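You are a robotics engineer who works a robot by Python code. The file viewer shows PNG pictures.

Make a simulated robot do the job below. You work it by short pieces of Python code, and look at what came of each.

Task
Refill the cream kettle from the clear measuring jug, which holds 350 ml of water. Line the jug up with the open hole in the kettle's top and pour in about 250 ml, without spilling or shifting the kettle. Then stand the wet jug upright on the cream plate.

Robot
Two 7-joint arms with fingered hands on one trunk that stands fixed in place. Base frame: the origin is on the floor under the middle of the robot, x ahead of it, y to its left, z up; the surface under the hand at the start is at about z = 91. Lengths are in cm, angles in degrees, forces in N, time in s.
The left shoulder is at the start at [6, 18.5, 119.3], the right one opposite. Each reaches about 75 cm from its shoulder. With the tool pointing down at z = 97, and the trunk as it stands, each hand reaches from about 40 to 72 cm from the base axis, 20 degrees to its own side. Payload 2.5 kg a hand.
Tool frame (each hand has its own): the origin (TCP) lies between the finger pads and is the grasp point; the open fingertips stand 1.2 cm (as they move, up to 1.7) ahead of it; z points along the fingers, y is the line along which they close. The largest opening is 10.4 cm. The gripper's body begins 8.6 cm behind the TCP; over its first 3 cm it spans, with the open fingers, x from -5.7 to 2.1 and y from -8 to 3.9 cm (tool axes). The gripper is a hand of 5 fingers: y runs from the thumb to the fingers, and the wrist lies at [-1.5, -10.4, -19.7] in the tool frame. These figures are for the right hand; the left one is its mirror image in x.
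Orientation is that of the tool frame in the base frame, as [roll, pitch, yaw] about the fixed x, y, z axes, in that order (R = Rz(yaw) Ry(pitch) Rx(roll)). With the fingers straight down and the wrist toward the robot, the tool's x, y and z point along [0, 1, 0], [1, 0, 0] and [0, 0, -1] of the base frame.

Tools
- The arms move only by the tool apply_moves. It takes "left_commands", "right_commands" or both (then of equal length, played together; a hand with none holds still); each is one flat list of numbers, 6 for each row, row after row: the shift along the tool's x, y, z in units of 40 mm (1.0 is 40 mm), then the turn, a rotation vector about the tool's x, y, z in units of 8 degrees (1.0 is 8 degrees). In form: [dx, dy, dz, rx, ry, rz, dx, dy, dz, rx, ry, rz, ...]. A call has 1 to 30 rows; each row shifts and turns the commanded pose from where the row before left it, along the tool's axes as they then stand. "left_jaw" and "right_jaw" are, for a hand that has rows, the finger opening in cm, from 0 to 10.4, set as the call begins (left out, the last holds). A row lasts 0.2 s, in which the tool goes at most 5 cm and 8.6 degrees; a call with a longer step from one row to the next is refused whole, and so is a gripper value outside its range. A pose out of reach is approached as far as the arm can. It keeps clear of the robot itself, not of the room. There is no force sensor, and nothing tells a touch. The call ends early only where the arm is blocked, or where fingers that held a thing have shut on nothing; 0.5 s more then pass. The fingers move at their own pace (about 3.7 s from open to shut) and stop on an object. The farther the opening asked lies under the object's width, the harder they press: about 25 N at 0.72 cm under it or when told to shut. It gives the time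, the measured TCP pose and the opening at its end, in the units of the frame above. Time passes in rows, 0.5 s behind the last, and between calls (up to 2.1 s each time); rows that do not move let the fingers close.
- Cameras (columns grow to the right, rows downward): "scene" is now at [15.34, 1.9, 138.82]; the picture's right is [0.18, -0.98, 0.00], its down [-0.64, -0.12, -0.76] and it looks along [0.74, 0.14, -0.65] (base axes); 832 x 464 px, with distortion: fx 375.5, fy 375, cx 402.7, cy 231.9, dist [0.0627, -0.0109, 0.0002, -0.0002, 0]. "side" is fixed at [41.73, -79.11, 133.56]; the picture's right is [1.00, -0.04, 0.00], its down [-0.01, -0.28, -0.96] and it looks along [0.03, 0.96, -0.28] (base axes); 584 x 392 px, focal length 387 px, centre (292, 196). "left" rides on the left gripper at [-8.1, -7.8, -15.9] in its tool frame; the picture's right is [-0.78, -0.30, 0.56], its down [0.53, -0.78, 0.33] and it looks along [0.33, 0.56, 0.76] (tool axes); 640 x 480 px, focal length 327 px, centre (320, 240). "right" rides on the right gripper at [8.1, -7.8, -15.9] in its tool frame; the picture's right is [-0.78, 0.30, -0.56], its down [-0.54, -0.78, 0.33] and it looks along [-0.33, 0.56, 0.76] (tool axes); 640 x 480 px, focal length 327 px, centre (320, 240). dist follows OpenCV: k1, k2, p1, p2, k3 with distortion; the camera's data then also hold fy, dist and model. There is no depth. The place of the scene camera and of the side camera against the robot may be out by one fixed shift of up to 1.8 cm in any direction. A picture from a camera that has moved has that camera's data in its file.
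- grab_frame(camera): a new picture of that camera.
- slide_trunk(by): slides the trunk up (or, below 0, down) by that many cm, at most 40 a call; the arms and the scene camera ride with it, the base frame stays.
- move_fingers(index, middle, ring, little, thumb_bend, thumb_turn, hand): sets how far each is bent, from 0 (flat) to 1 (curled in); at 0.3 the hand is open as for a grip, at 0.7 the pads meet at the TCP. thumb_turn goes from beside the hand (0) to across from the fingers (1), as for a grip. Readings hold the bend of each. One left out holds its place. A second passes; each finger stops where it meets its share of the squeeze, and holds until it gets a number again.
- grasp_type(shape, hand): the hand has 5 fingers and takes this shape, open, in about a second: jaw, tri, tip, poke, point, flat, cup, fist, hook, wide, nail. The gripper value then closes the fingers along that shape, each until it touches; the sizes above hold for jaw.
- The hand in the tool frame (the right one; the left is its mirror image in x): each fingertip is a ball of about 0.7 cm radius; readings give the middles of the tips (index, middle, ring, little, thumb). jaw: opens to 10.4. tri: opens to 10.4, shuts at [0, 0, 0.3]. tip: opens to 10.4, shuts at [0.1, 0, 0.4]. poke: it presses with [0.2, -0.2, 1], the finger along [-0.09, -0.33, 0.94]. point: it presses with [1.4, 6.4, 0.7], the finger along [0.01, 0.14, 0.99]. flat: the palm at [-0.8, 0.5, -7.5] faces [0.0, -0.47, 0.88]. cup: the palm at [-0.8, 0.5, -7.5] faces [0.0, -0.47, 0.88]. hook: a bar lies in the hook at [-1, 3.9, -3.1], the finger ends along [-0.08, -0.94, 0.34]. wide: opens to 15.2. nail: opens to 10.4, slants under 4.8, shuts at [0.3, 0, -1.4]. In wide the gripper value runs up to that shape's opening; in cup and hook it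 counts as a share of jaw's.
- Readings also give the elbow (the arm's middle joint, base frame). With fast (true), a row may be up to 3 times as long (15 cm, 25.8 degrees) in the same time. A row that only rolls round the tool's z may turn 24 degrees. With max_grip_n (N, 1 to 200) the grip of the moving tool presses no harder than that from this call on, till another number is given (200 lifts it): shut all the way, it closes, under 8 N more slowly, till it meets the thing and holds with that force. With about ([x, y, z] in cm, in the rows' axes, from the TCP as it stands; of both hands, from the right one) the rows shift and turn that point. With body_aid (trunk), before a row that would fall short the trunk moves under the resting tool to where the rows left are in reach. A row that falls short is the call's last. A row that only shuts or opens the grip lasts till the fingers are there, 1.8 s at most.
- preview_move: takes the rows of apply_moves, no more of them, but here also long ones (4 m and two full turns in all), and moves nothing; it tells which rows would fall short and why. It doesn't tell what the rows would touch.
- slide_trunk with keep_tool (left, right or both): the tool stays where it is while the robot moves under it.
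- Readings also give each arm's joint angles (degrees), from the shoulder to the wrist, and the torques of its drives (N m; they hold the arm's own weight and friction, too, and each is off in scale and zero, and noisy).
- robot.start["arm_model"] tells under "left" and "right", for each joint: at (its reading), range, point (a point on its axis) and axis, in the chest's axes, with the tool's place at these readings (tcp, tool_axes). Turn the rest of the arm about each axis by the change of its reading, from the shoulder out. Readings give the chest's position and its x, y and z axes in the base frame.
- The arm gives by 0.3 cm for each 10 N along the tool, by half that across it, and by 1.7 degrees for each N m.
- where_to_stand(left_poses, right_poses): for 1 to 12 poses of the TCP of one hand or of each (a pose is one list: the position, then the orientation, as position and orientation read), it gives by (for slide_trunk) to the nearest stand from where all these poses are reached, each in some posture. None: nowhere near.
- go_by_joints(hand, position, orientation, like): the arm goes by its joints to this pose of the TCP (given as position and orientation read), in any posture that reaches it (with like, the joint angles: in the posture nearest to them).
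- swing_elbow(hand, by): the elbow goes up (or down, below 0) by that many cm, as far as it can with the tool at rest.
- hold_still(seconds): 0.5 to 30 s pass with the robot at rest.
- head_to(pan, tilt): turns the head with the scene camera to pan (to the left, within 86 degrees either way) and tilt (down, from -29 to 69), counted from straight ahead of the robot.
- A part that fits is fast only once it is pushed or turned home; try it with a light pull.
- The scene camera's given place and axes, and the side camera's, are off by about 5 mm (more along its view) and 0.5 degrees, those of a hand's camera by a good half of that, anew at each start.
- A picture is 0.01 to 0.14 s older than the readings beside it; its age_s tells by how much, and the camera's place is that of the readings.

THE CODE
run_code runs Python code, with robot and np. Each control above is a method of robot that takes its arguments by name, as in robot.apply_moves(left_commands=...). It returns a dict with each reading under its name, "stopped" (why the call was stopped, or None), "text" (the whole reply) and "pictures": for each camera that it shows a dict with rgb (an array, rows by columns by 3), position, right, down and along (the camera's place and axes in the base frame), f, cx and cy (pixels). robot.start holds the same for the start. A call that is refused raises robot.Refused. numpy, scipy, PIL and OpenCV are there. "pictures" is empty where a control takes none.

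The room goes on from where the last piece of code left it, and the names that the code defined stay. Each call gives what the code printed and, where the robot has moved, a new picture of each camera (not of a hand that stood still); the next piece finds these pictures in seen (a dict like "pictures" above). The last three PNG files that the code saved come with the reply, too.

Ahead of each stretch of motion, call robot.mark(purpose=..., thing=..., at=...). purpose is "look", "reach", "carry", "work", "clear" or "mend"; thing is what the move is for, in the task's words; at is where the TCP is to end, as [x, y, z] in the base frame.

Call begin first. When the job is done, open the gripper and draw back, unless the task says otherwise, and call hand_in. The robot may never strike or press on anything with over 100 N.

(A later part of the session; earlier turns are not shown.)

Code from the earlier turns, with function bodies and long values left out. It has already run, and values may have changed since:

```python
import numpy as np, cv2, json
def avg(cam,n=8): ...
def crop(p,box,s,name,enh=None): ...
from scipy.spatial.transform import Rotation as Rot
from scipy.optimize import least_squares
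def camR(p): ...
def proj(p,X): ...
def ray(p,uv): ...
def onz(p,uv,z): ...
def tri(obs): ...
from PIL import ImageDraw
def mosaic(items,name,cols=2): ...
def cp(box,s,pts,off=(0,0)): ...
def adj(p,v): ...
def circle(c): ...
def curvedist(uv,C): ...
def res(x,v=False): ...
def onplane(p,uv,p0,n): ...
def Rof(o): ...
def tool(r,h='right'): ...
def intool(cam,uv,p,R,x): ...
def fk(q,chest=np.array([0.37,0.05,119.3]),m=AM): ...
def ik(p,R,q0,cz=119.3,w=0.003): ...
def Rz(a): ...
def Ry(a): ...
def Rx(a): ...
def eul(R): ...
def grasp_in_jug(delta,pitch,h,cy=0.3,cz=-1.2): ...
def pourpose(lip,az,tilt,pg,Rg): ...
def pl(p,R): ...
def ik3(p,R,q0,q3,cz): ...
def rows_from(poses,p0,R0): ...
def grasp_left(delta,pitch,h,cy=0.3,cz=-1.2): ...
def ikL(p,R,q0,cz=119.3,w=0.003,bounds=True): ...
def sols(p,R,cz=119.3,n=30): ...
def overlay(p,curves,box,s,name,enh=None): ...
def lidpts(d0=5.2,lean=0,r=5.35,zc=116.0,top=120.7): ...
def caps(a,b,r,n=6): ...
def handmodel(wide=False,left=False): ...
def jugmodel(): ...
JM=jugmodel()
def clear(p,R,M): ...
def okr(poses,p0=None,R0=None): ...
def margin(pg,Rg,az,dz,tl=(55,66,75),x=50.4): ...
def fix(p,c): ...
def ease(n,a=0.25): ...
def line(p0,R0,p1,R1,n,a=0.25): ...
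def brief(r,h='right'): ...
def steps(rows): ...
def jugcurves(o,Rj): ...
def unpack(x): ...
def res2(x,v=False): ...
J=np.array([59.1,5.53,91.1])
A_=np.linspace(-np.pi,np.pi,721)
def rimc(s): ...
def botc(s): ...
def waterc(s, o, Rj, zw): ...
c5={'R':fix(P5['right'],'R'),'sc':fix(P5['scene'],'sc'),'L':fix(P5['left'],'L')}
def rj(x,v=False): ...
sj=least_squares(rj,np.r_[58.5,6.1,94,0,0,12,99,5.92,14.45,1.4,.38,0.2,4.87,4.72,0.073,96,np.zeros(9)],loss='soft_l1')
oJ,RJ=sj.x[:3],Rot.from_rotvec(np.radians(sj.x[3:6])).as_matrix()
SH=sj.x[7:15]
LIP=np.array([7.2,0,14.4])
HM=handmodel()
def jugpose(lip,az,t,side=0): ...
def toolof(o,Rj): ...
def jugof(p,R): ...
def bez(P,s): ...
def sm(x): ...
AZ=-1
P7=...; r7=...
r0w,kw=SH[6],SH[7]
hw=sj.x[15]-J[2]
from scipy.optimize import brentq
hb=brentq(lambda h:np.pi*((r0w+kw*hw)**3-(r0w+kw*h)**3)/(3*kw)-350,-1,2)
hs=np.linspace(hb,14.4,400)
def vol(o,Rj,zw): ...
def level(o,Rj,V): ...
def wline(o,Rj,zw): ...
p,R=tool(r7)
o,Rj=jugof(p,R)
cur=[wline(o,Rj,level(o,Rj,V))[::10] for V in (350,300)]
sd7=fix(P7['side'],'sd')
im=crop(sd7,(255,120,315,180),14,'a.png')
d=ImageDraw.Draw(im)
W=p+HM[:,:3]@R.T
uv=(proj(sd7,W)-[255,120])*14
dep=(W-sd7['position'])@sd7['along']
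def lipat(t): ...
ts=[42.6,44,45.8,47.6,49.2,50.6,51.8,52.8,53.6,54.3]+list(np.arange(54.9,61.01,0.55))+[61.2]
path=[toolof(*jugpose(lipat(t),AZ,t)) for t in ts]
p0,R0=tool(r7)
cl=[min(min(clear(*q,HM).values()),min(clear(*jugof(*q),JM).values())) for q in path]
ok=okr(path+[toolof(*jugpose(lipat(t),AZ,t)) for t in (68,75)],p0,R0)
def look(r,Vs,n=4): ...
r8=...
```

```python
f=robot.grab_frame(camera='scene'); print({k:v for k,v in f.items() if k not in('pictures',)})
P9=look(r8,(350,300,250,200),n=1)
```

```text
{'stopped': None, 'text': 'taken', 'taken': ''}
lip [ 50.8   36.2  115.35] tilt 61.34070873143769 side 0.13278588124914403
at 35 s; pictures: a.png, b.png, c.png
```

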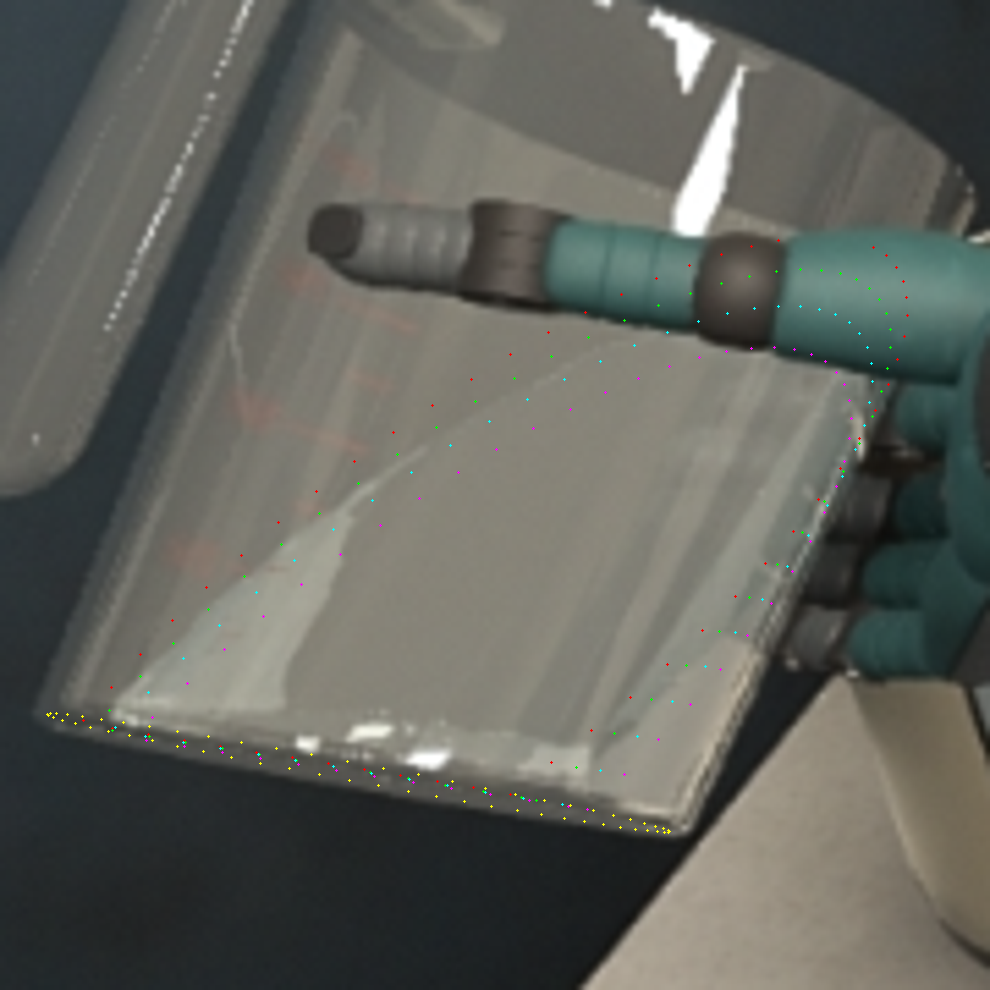

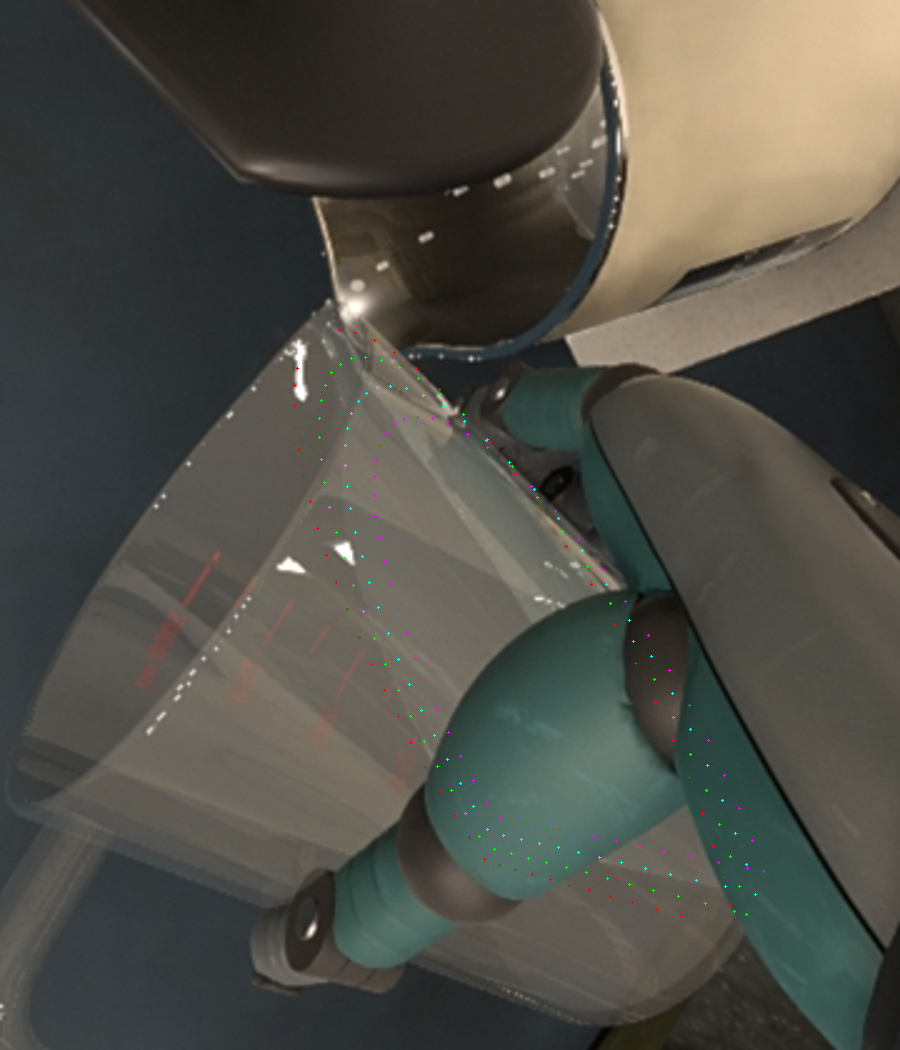

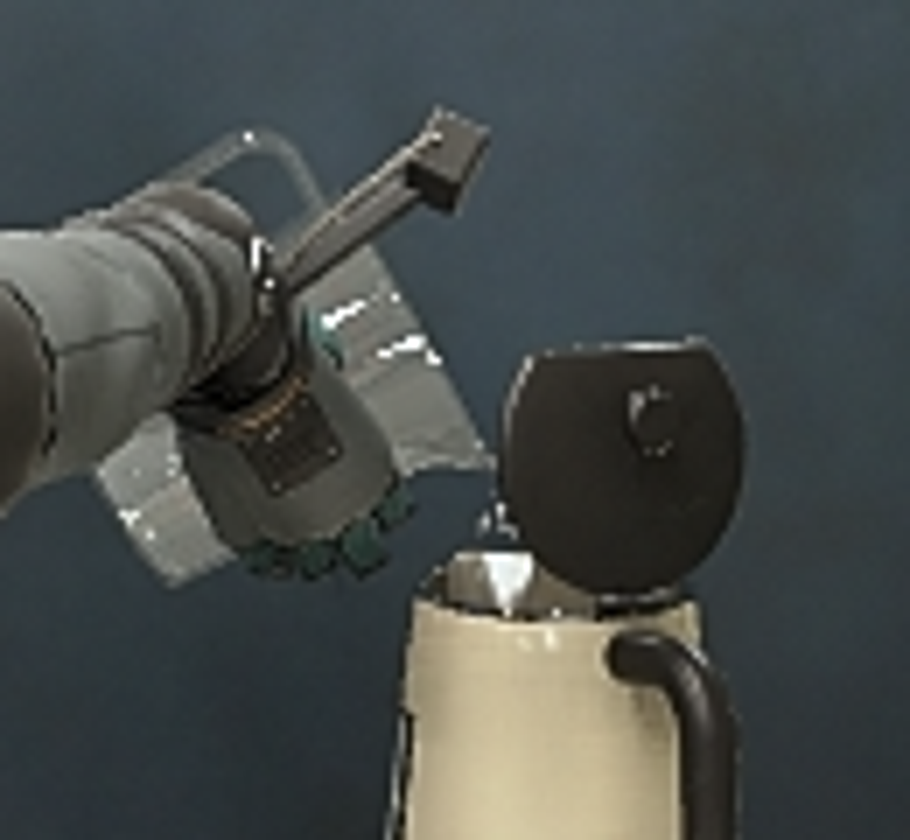

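```python
def lipat(t): return np.array([np.interp(t,[42,50,61.2,66,75],[49.0,50.8,50.9,51.1,51.0]),36.1,np.interp(t,[42,50,55,60,68,75],[119.3,117,116.2,115.6,114.9,114.5])])
ts=list(np.linspace(62,70.2,15))+[70.4]
path=[toolof(*jugpose(lipat(t),AZ,t)) for t in ts]
p0,R0=toolof(*jugpose([50.89,36.1,115.51],AZ,61.2))
robot.mark(purpose='work',thing='pour water from the jug into the cream kettle',at=[round(float(v),1) for v in path[-1][0]])
r=robot.apply_moves(right_commands=rows_from(path,p0,R0)); brief(r); r10=r
print(r['pictures'].keys())
def show(r,Pq,Vs):
    p,R=tool(r); o,Rj=jugof(p,R); print('lip',o+Rj@LIP,'tilt',np.degrees(np.arccos(Rj[2,2])),'side',np.degrees(np.arcsin(Rj[2,1])))
    cur=[wline(o,Rj,level(o,Rj,V))[::10] for V in Vs]
    overlay(fix(Pq['scene'],'sc'),cur+[o+botc(SH)[::12]@Rj.T],(60,170,210,320),6.5,'a.png',(5,97))
    overlay(fix(Pq['right'],'R'),cur,(160,40,520,460),2.5,'b.png')
P10=r['pictures'] if 'scene' in r['pictures'] and 'right' in r['pictures'] else {c:avg(c,1) for c in('scene','right')}
show(r,P10,(200,150,100,50))
```

```text
stopped None t 39.3
  position [43.28, 36.22, 119.5]
  orientation [-83.6, -20.9, 4.1]
  grip_width 11.16
  bend [0.26, 0.28, 0.29, 0.32, 0.38, 0.97]
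  fingertips [[0.55, 6.62, -0.18], [-1.13, 6.36, 0.19], [-2.79, 6.12, -0.08], [-4.36, 5.62, -1.93], [-0.02, -6.35, 0.01]]
  joint angles [88.1, -16.0, -84.5, 59.2, -83.1, 33.1, -37.4]
  joint torques [11.65, -1.09, 6.09, 0.39, 0.35, -1.58, -0.1]
  elbow [31.66, -9.21, 125.2]
  chest [0.37, 0.25, 125.78]
dict_keys([])
lip [ 50.99  36.17 114.59] tilt 70.75896828864263 side -0.09627204029722992
at 40 s; pictures: scene, right, side, a.png, b.png
```

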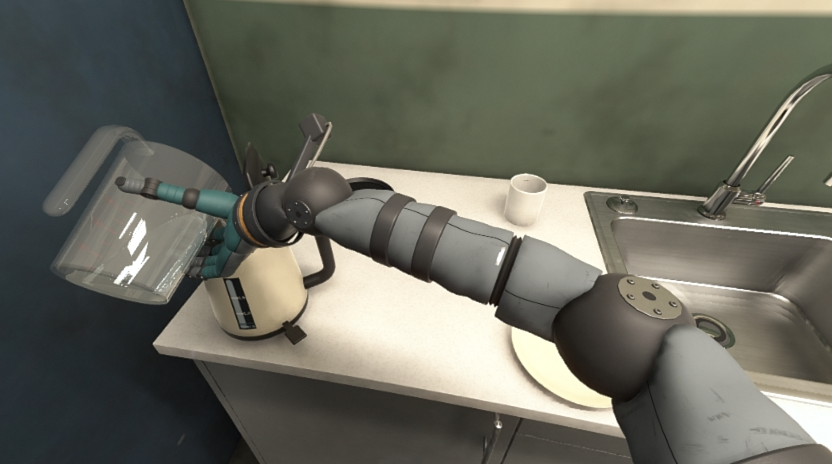

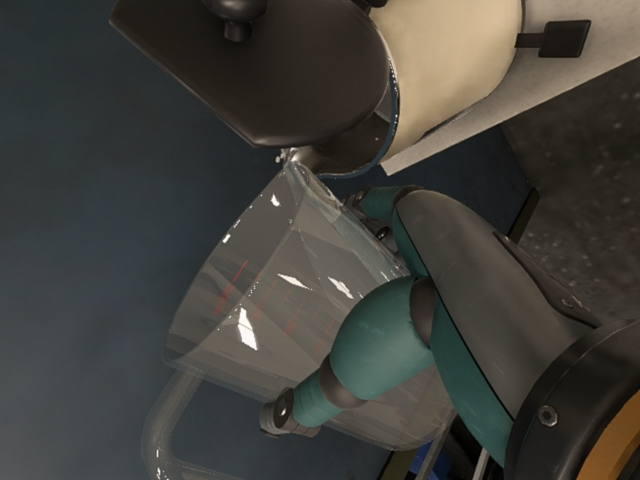

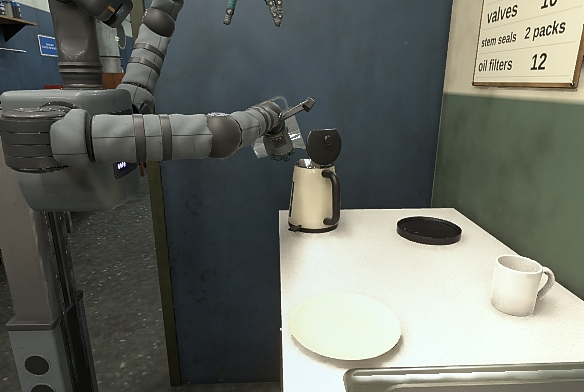

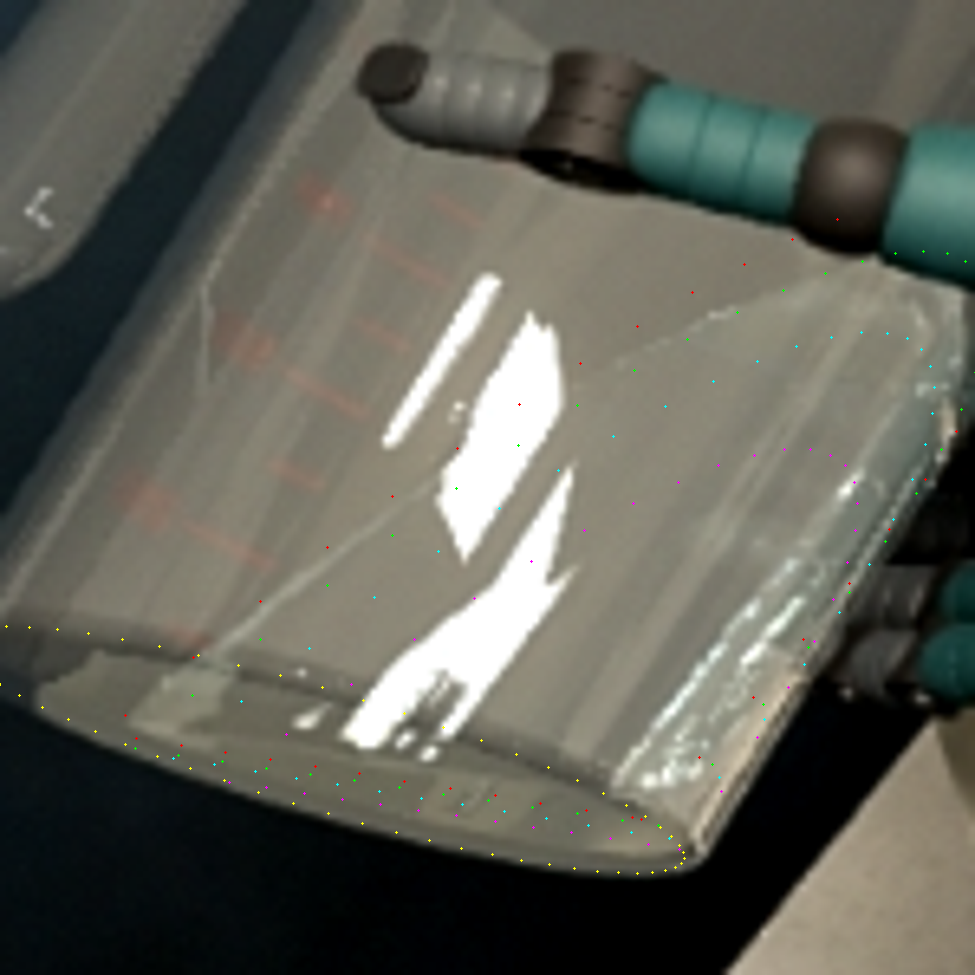

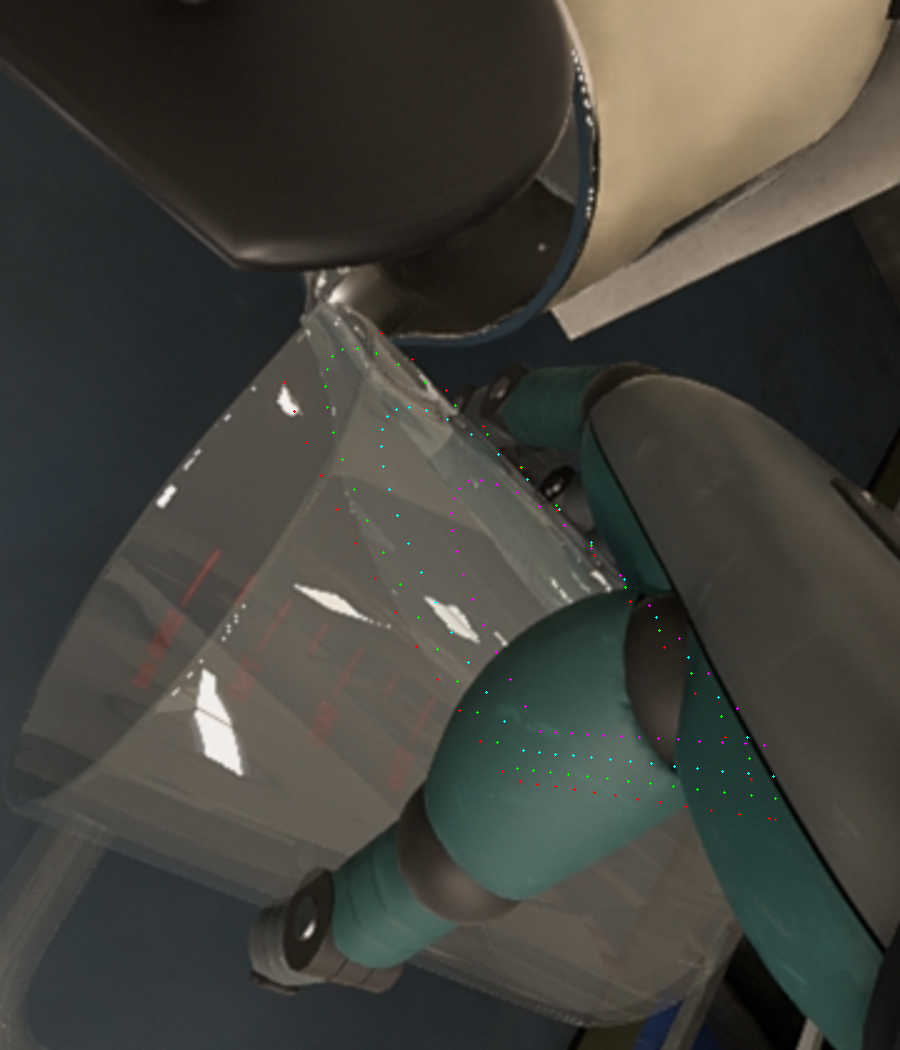

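```python
P11={c:avg(c,1) for c in('scene','right')}
show(r10,P11,(160,130,100,70))
```

```text
lip [ 50.99  36.17 114.59] tilt 70.75896828864263 side -0.09627204029722992
at 44 s; pictures: a.png, b.png
```

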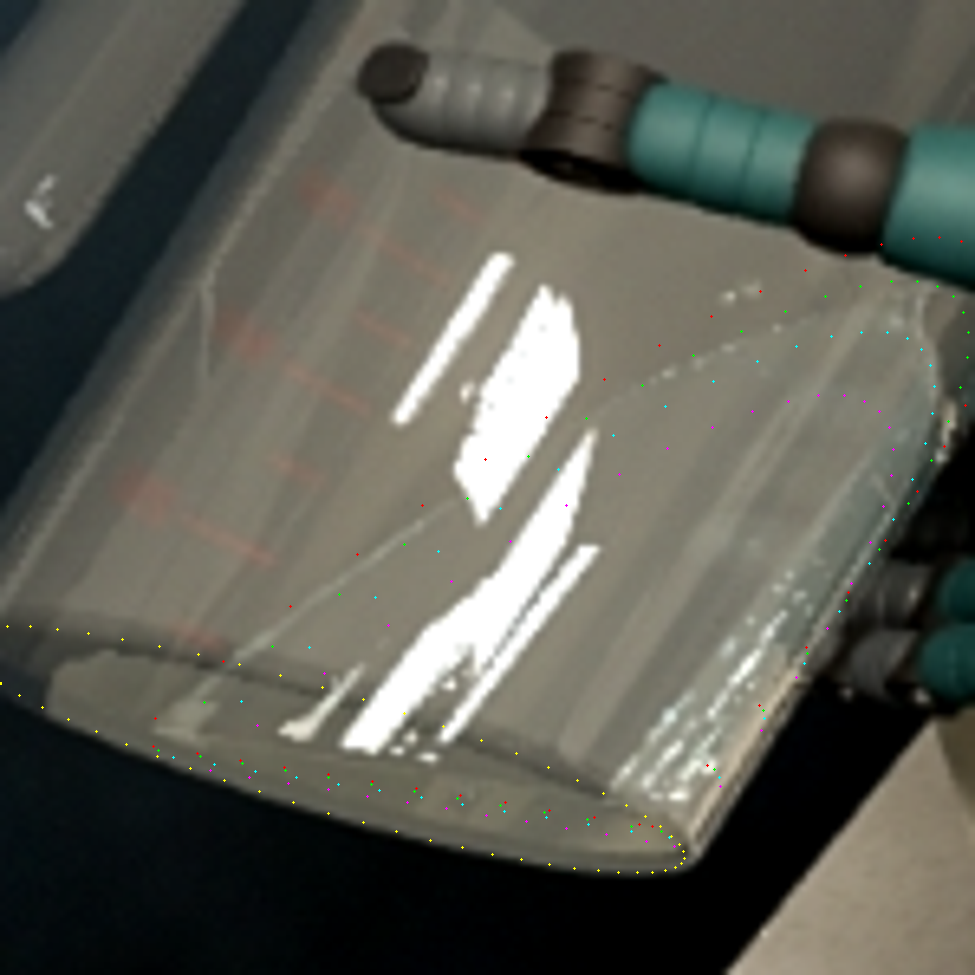

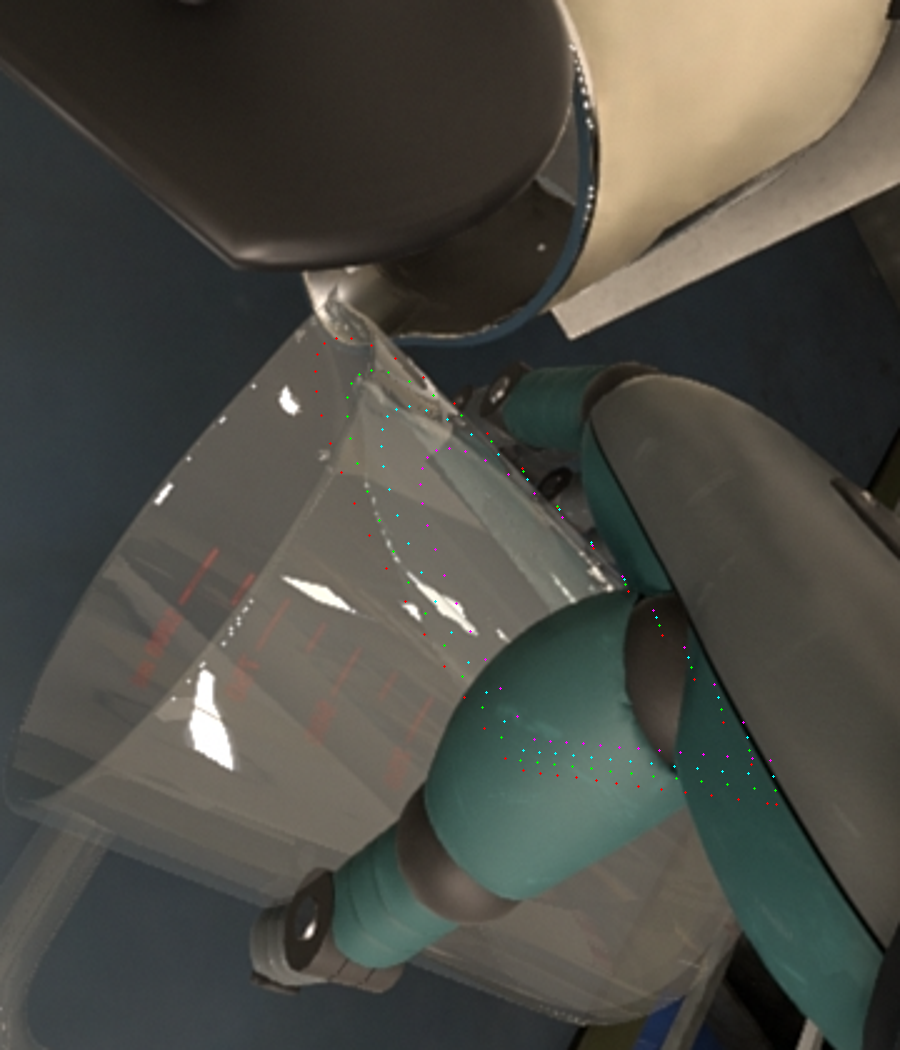

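```python
P12={c:avg(c,1) for c in('scene','right','side')}
crop(P12['scene'],(35,115,245,315),5,'a.png',(5,95))
crop(P12['right'],(130,140,480,480),3,'b.png',(2,97))
p,R=tool(r10); o,Rj=jugof(p,R)
overlay(fix(P12['side'],'sd'),[o+rimc(SH)[::12]@Rj.T,o+botc(SH)[::12]@Rj.T],(245,90,345,180),10,'c.png')
```

```text
at 47 s; pictures: a.png, b.png, c.png
```

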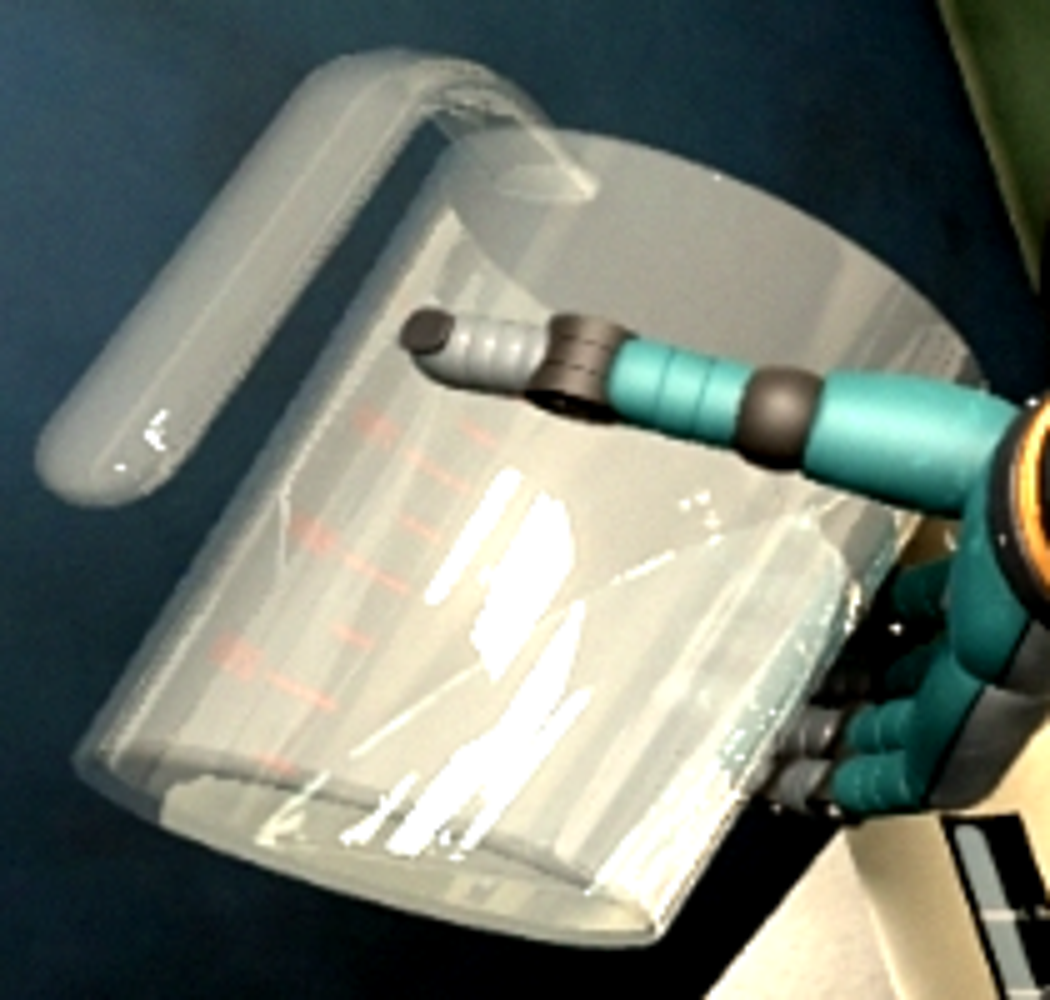

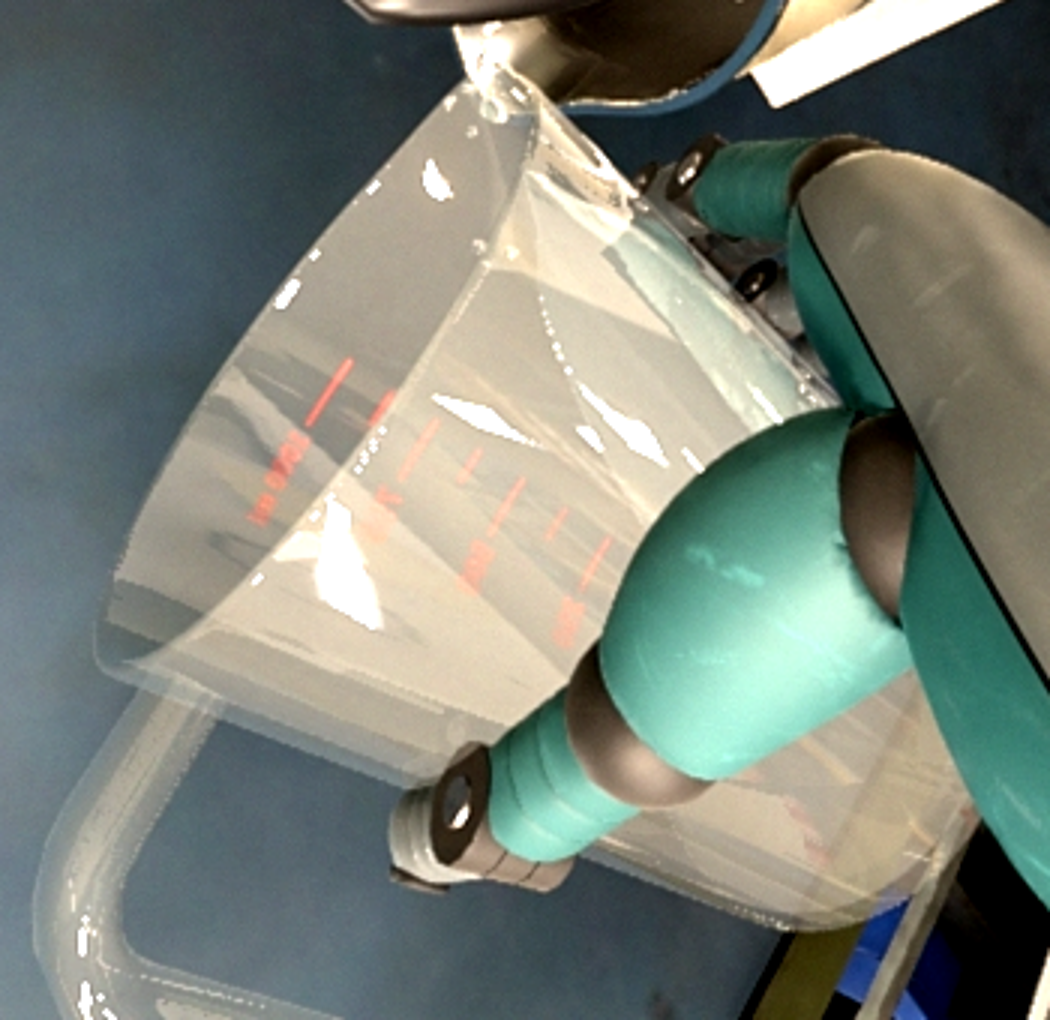

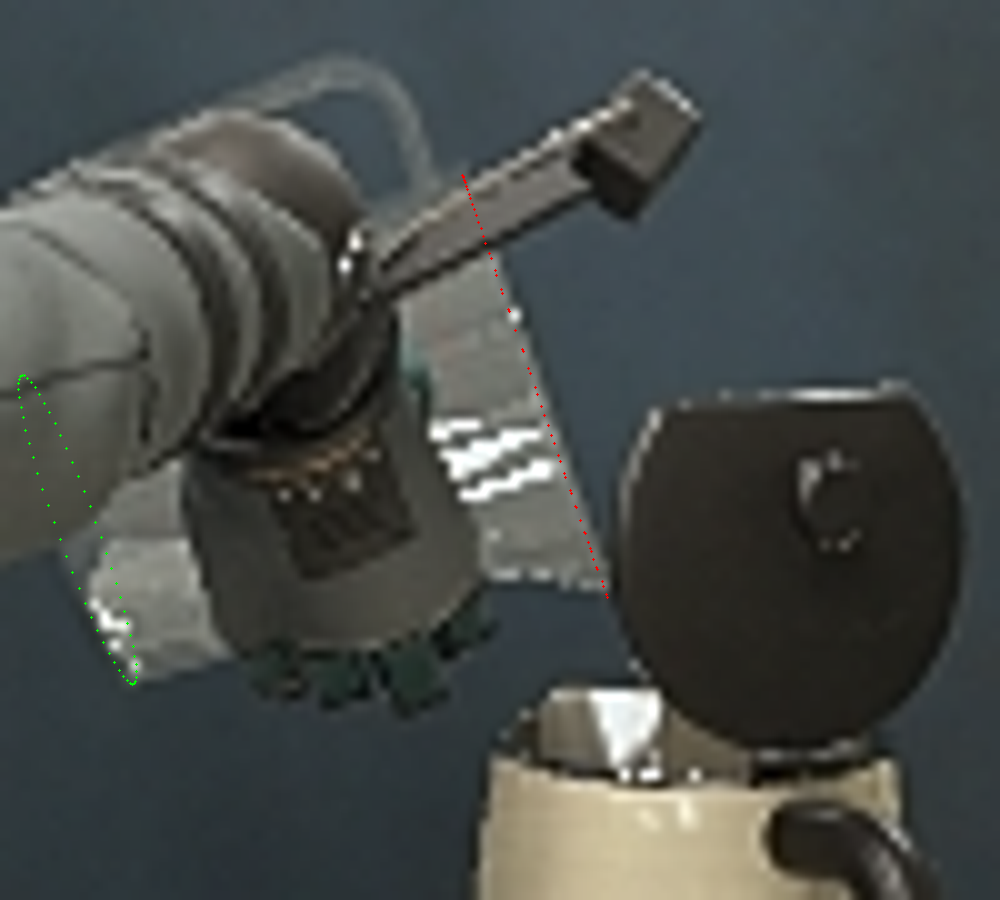

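```python
from scipy.spatial import ConvexHull
def hulld(cam,o,Rj,uv):
    a=A_[::6]; W=np.vstack([np.c_[5.97*np.cos(a),5.97*np.sin(a),0*a+14.35],np.c_[4.85*np.cos(a),4.85*np.sin(a),0*a+.3],np.c_[4.65*np.cos(a),4.65*np.sin(a),0*a]])
    h=ConvexHull(proj(cam,o+W@Rj.T)); return (np.c_[uv,np.ones(len(uv))]@h.equations.T).max(1)
def fitvol(r,obs,V0=120):
    p,R=tool(r); o0,Rj0=jugof(p,R); c0=o0+Rj0@[0,0,7]
    def get(x):
        Rj=Rot.from_rotvec(np.radians(x[3:6])).as_matrix()@Rj0; o=c0+x[:3]-Rj@[0,0,7]; return o,Rj
    def f(x,v=False):
        o,Rj=get(x); out=list(x[:3]/.4)+list(x[3:6]/2)+list(x[7:10]/.2)
        for cam,k,uv in obs:
            if 'dist' not in cam: cam=adj(cam,np.r_[x[7:10],0,0,0])
            if k=='hull': e=hulld(cam,o,Rj,uv)
            elif k=='rim': e=curvedist(uv,proj(cam,o+rimc(SH)@Rj.T))
            else: e=curvedist(uv,proj(cam,wline(o,Rj,level(o,Rj,x[6]))))
            out+=list(e/0.8)
            if v: print(k,e)
        return np.array(out)
    s=least_squares(f,np.r_[np.zeros(6),V0,0,0,0],loss='soft_l1',x_scale=[1]*6+[30,1,1,1]); f(s.x,True); o,Rj=get(s.x)
    print(s.x,'tilt',np.degrees(np.arccos(Rj[2,2]))); return o,Rj,s.x[6]
cs_,cr_=fix(P12['scene'],'sc'),fix(P12['right'],'R')
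o12,R12,V12=fitvol(r10,[(cs_,'hull',cp((35,115),5,[(570,127),(650,147),(717,175),(830,240),(920,310),(975,365),(75,770),(160,832),(300,885),(450,925),(620,948),(100,720),(270,430),(410,205),(680,905),(760,770)])),
 (cs_,'rim',cp((35,115),5,[(455,212),(500,265),(545,305)])),
 (cs_,'wat',cp((35,115),5,[(355,755),(400,722),(450,683),(610,585),(670,555),(720,537),(790,520)])),
 (cr_,'hull',cp((130,140),3,[(95,630),(120,560),(215,375),(290,275),(810,932),(880,912),(250,735),(380,785),(600,862),(740,915)])),
 (cr_,'rim',cp((130,140),3,[(480,265),(400,395),(320,513),(257,580),(190,635)])),
 (cr_,'wat',cp((130,140),3,[(542,298),(553,343),(570,372)]))])
P13={c:avg(c,1) for c in('scene','right')}
show(r10,P13,(160,130,100,70))
```

```text
hull [ 0.72  0.54 -0.14 -1.44 -1.81 -0.06  1.07  0.44  0.4  -0.05  0.15 -0.1   0.42 -0.57  2.21  0.99]
rim [1.88 2.   1.55]
wat [ 0.75  0.6   1.06  0.25 -0.03 -0.72 -0.84]
hull [-1.22 -1.84  0.76  0.19  0.89  0.05 -0.6   0.38 -0.36  0.42]
rim [-1.26 -1.16  1.35  0.54 -1.33]
wat [-0.54  1.22 -0.15]
[ -0.18  -0.29   0.53   0.22  -0.32  -0.16 105.42  -0.48  -0.07   0.01] tilt 70.44555241303917
lip [ 50.99  36.17 114.59] tilt 70.75896828864263 side -0.09627204029722992
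at 50 s; pictures: a.png, b.png
```

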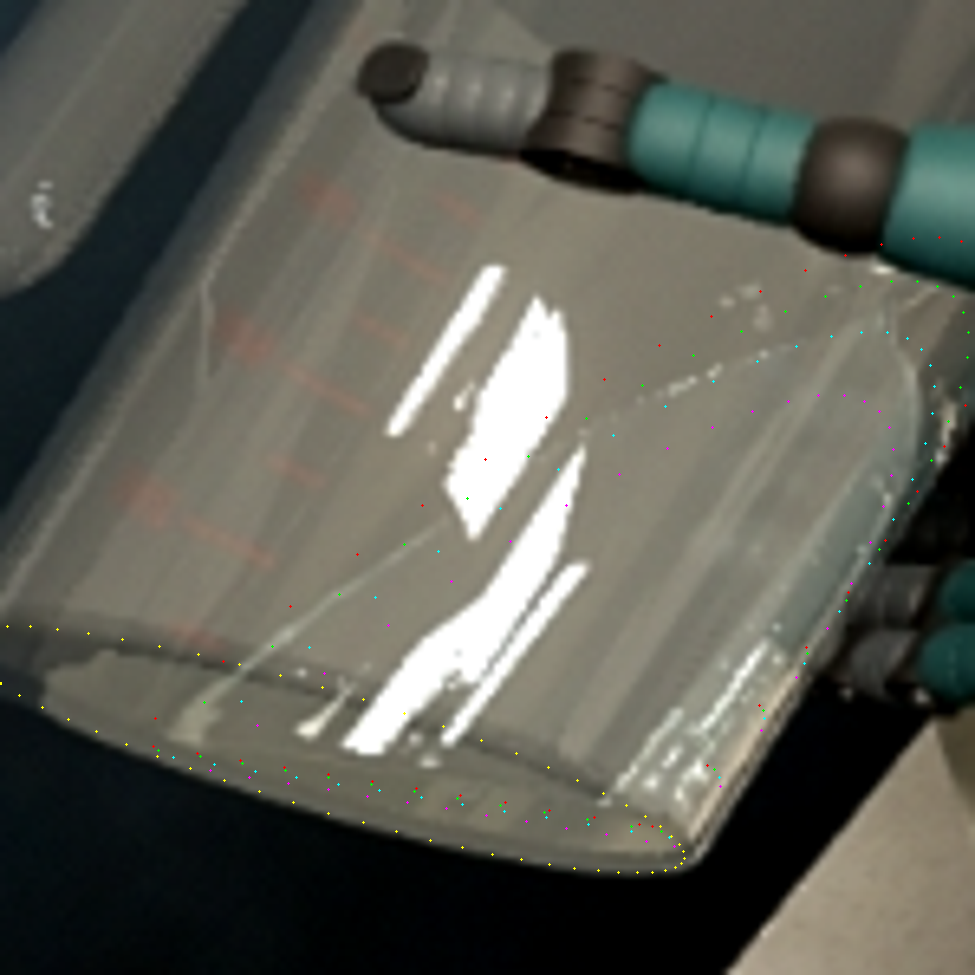

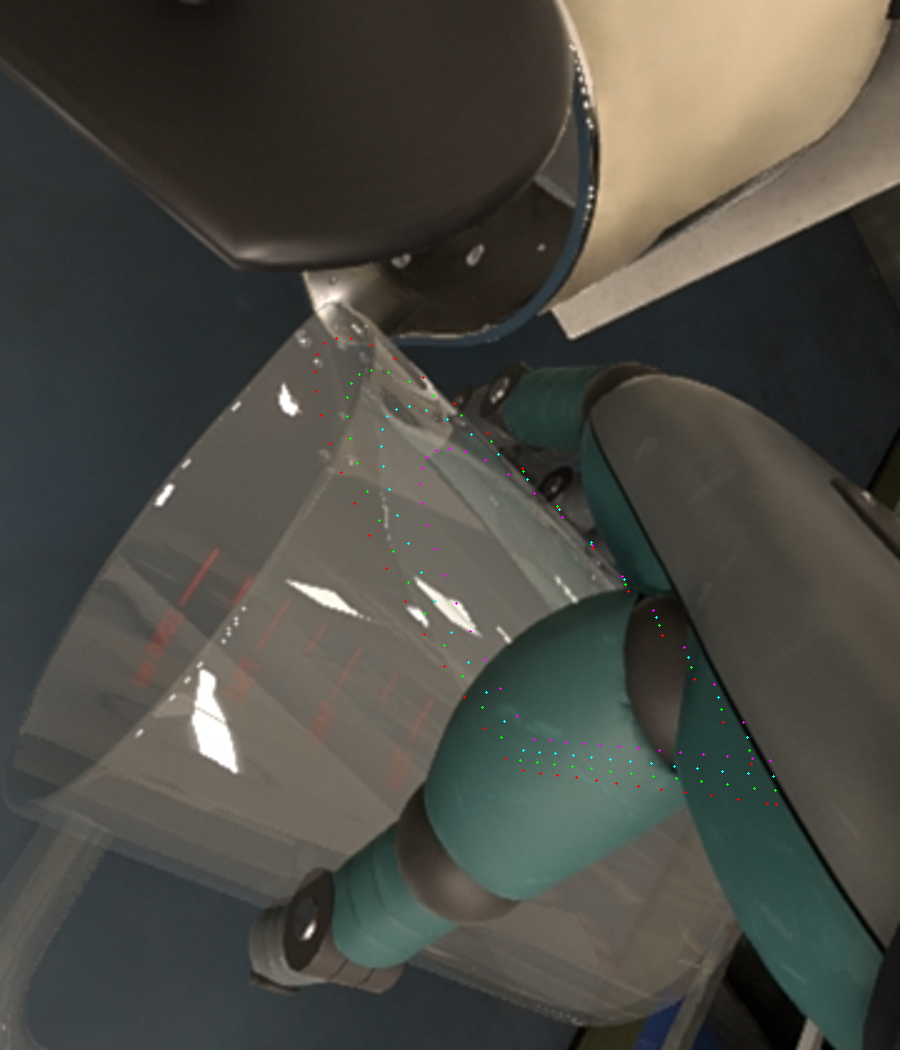

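```python
def oncone(cam,uv,o,Rj,ro,far=True):
    out=[]
    for d in ray(cam,uv):
        c=(cam['position']-o)@Rj; d=d@Rj; a=d[0]**2+d[1]**2-(kw*d[2])**2; rc=ro+kw*c[2]
        b=2*(c[0]*d[0]+c[1]*d[1]-rc*kw*d[2]); cc=c[0]**2+c[1]**2-rc**2
        t=(-b+(1 if far else -1)*np.sqrt(b*b-4*a*cc))/(2*a); out.append(c+t*d)
    return np.array(out)
print('ticks upright',oncone(adj(c5['R'],np.r_[sj.x[16:19],0,0,0]),cp((110,130),2.8,[(552,470),(593,496),(392,360)]),oJ,RJ,4.8))
p,R=tool(r10); o,Rj=jugof(p,R); cs_=fix(P13['scene'],'sc')
for nm,(oo,RR_) in (('simple',(o,Rj)),('fit',(o12,R12))):
    print(nm,oncone(cs_,cp((60,170),6.5,[(370,414),(322,487),(275,565),(448,288)]),oo,RR_,4.8))
    w=oncone(cs_,cp((60,170),6.5,[(215,690),(290,633),(340,594),(430,532),(680,386),(762,354)]),oo,RR_,r0w); print(w, [round(vol(oo,RR_,(oo+RR_@q)[2])) for q in w])
```

```text
ticks upright [[ 1.87  5.01  6.72]
 [ 1.88  4.88  5.27]
 [ 1.99  5.42 12.08]]
simple [[1.68 5.09 6.87]
 [1.6  4.98 5.35]
 [1.57 4.86 3.81]
 [1.76 5.29 9.61]]
[[ 1.64  4.52  1.54]
 [ 2.14  4.43  2.85]
 [ 2.47  4.34  3.77]
 [ 3.08  4.09  5.36]
 [ 4.75  2.71  9.66]
 [ 5.23  1.9  10.81]] [134, 130, 129, 124, 110, 104]
fit [[1.89 4.99 6.68]
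 [1.81 4.89 5.17]
 [1.79 4.77 3.66]
 [1.98 5.19 9.39]]
[[ 1.85  4.43  1.41]
 [ 2.33  4.32  2.7 ]
 [ 2.64  4.22  3.6 ]
 [ 3.23  3.95  5.16]
 [ 4.82  2.53  9.38]
 [ 5.27  1.71 10.5 ]] [111, 109, 110, 107, 99, 96]
at 50 s; pictures: none, as the robot has not moved
```

```python
def lipback(t): return np.array([np.interp(t,[42,55,70.4],[50.3,50.9,51.05]),36.1,np.interp(t,[42,50,55,60,68,75],[119.4,117.4,116.4,115.7,114.9,114.5])])
ts=70.4-(70.4-42)*ease(10,0.3)
path=[toolof(*jugpose(lipback(t),AZ,t)) for t in ts]
p0,R0=toolof(*jugpose(lipat(70.4),AZ,70.4))
cl=[min(min(clear(*q,HM).values()),min(clear(*jugof(*q),JM).values())) for q in path]; print(cl)
if min(cl)>1.2:
    robot.mark(purpose='work',thing='end the pour: tilt the jug back over the kettle',at=[round(float(v),1) for v in path[-1][0]])
    r=robot.apply_moves(right_commands=rows_from(path,p0,R0)); brief(r); r14=r; cmd=path[-1]
    P14={c:avg(c,1) for c in('scene','right')}
    p,R=tool(r); o,Rj=jugof(p,R)
    cur=[wline(o,Rj,level(o,Rj,V))[::10] for V in (130,100,70)]
    overlay(fix(P14['scene'],'sc'),cur+[o+botc(SH)[::12]@Rj.T],(50,155,230,335),5.5,'a.png',(5,97))
```

```text
[1.7, 1.6, 1.7, 1.9, 1.8, 2.0, 2.4, 2.6, 2.7, 2.8]
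stopped None t 53.7
  position [41.26, 36.15, 119.81]
  orientation [-87.1, -49.1, 5.9]
  grip_width 11.15
  bend [0.26, 0.28, 0.29, 0.32, 0.38, 0.97]
  fingertips [[0.55, 6.62, -0.18], [-1.13, 6.36, 0.19], [-2.79, 6.12, -0.08], [-4.36, 5.62, -1.93], [-0.02, -6.35, 0.01]]
  joint angles [89.6, -13.0, -91.1, 74.8, -131.3, 27.6, -9.5]
  joint torques [11.0, 0.37, 5.97, 0.06, -0.48, -1.34, -0.08]
  elbow [32.05, -10.54, 125.75]
  chest [0.35, 0.24, 125.85]
at 54 s; pictures: scene, right, side, a.png
```

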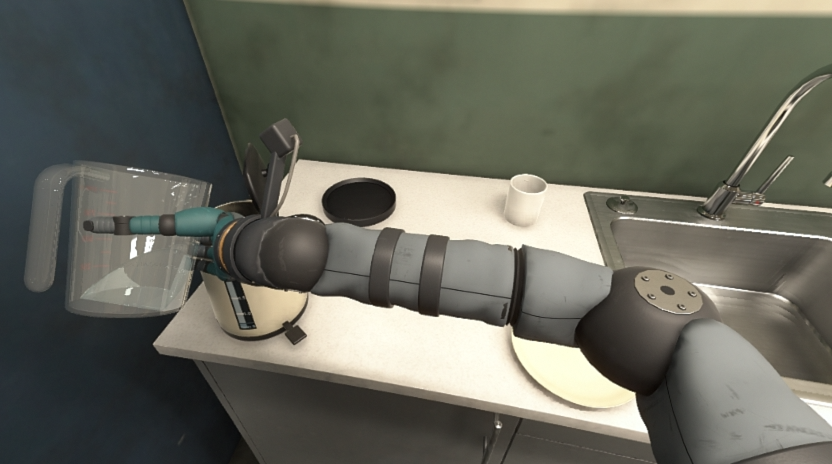

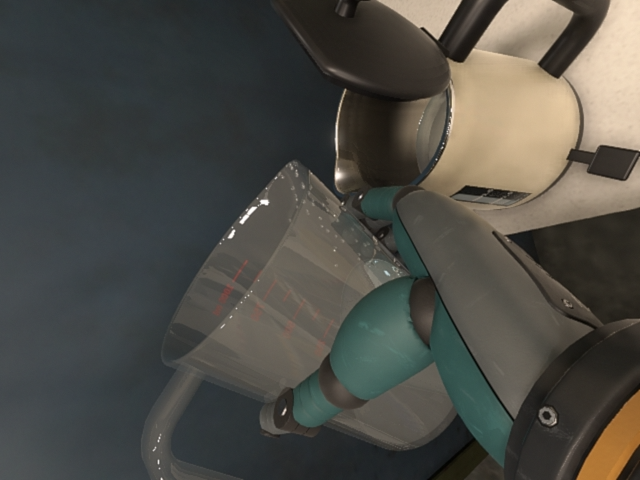

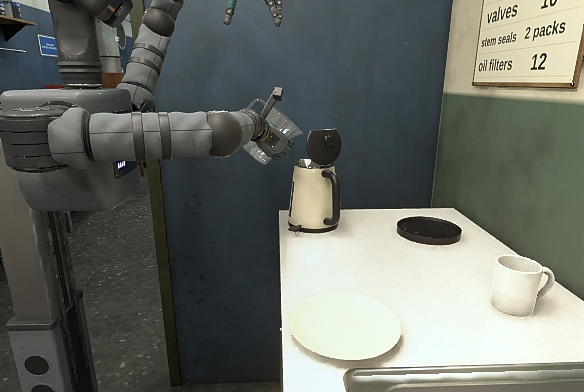

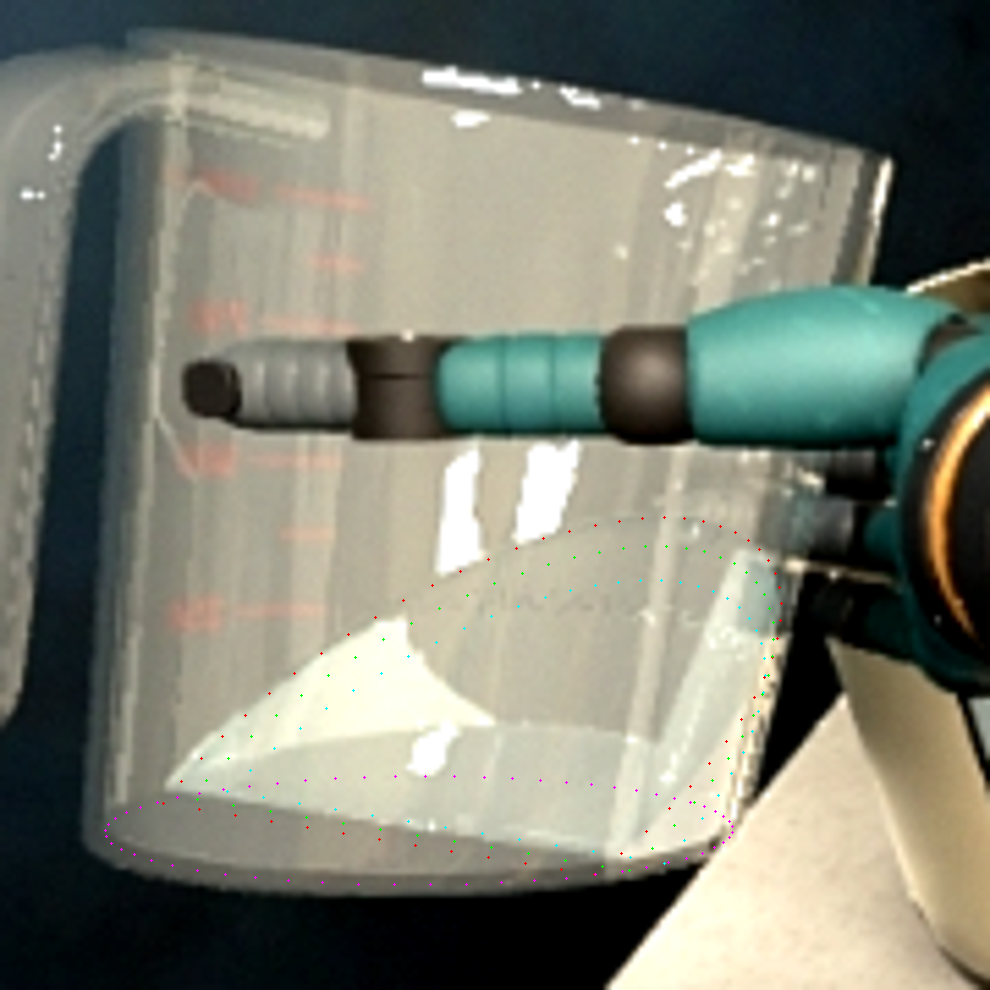

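```python
P15={c:avg(c,6) for c in('scene','right')}
crop(P15['scene'],(55,225,205,325),7,'a.png',(12,98))
crop(P15['scene'],(55,150,225,250),6,'b.png',(12,96))
crop(P15['right'],(130,140,480,480),3,'c.png',(10,95))
```

```text
at 54 s; pictures: a.png, b.png, c.png
```

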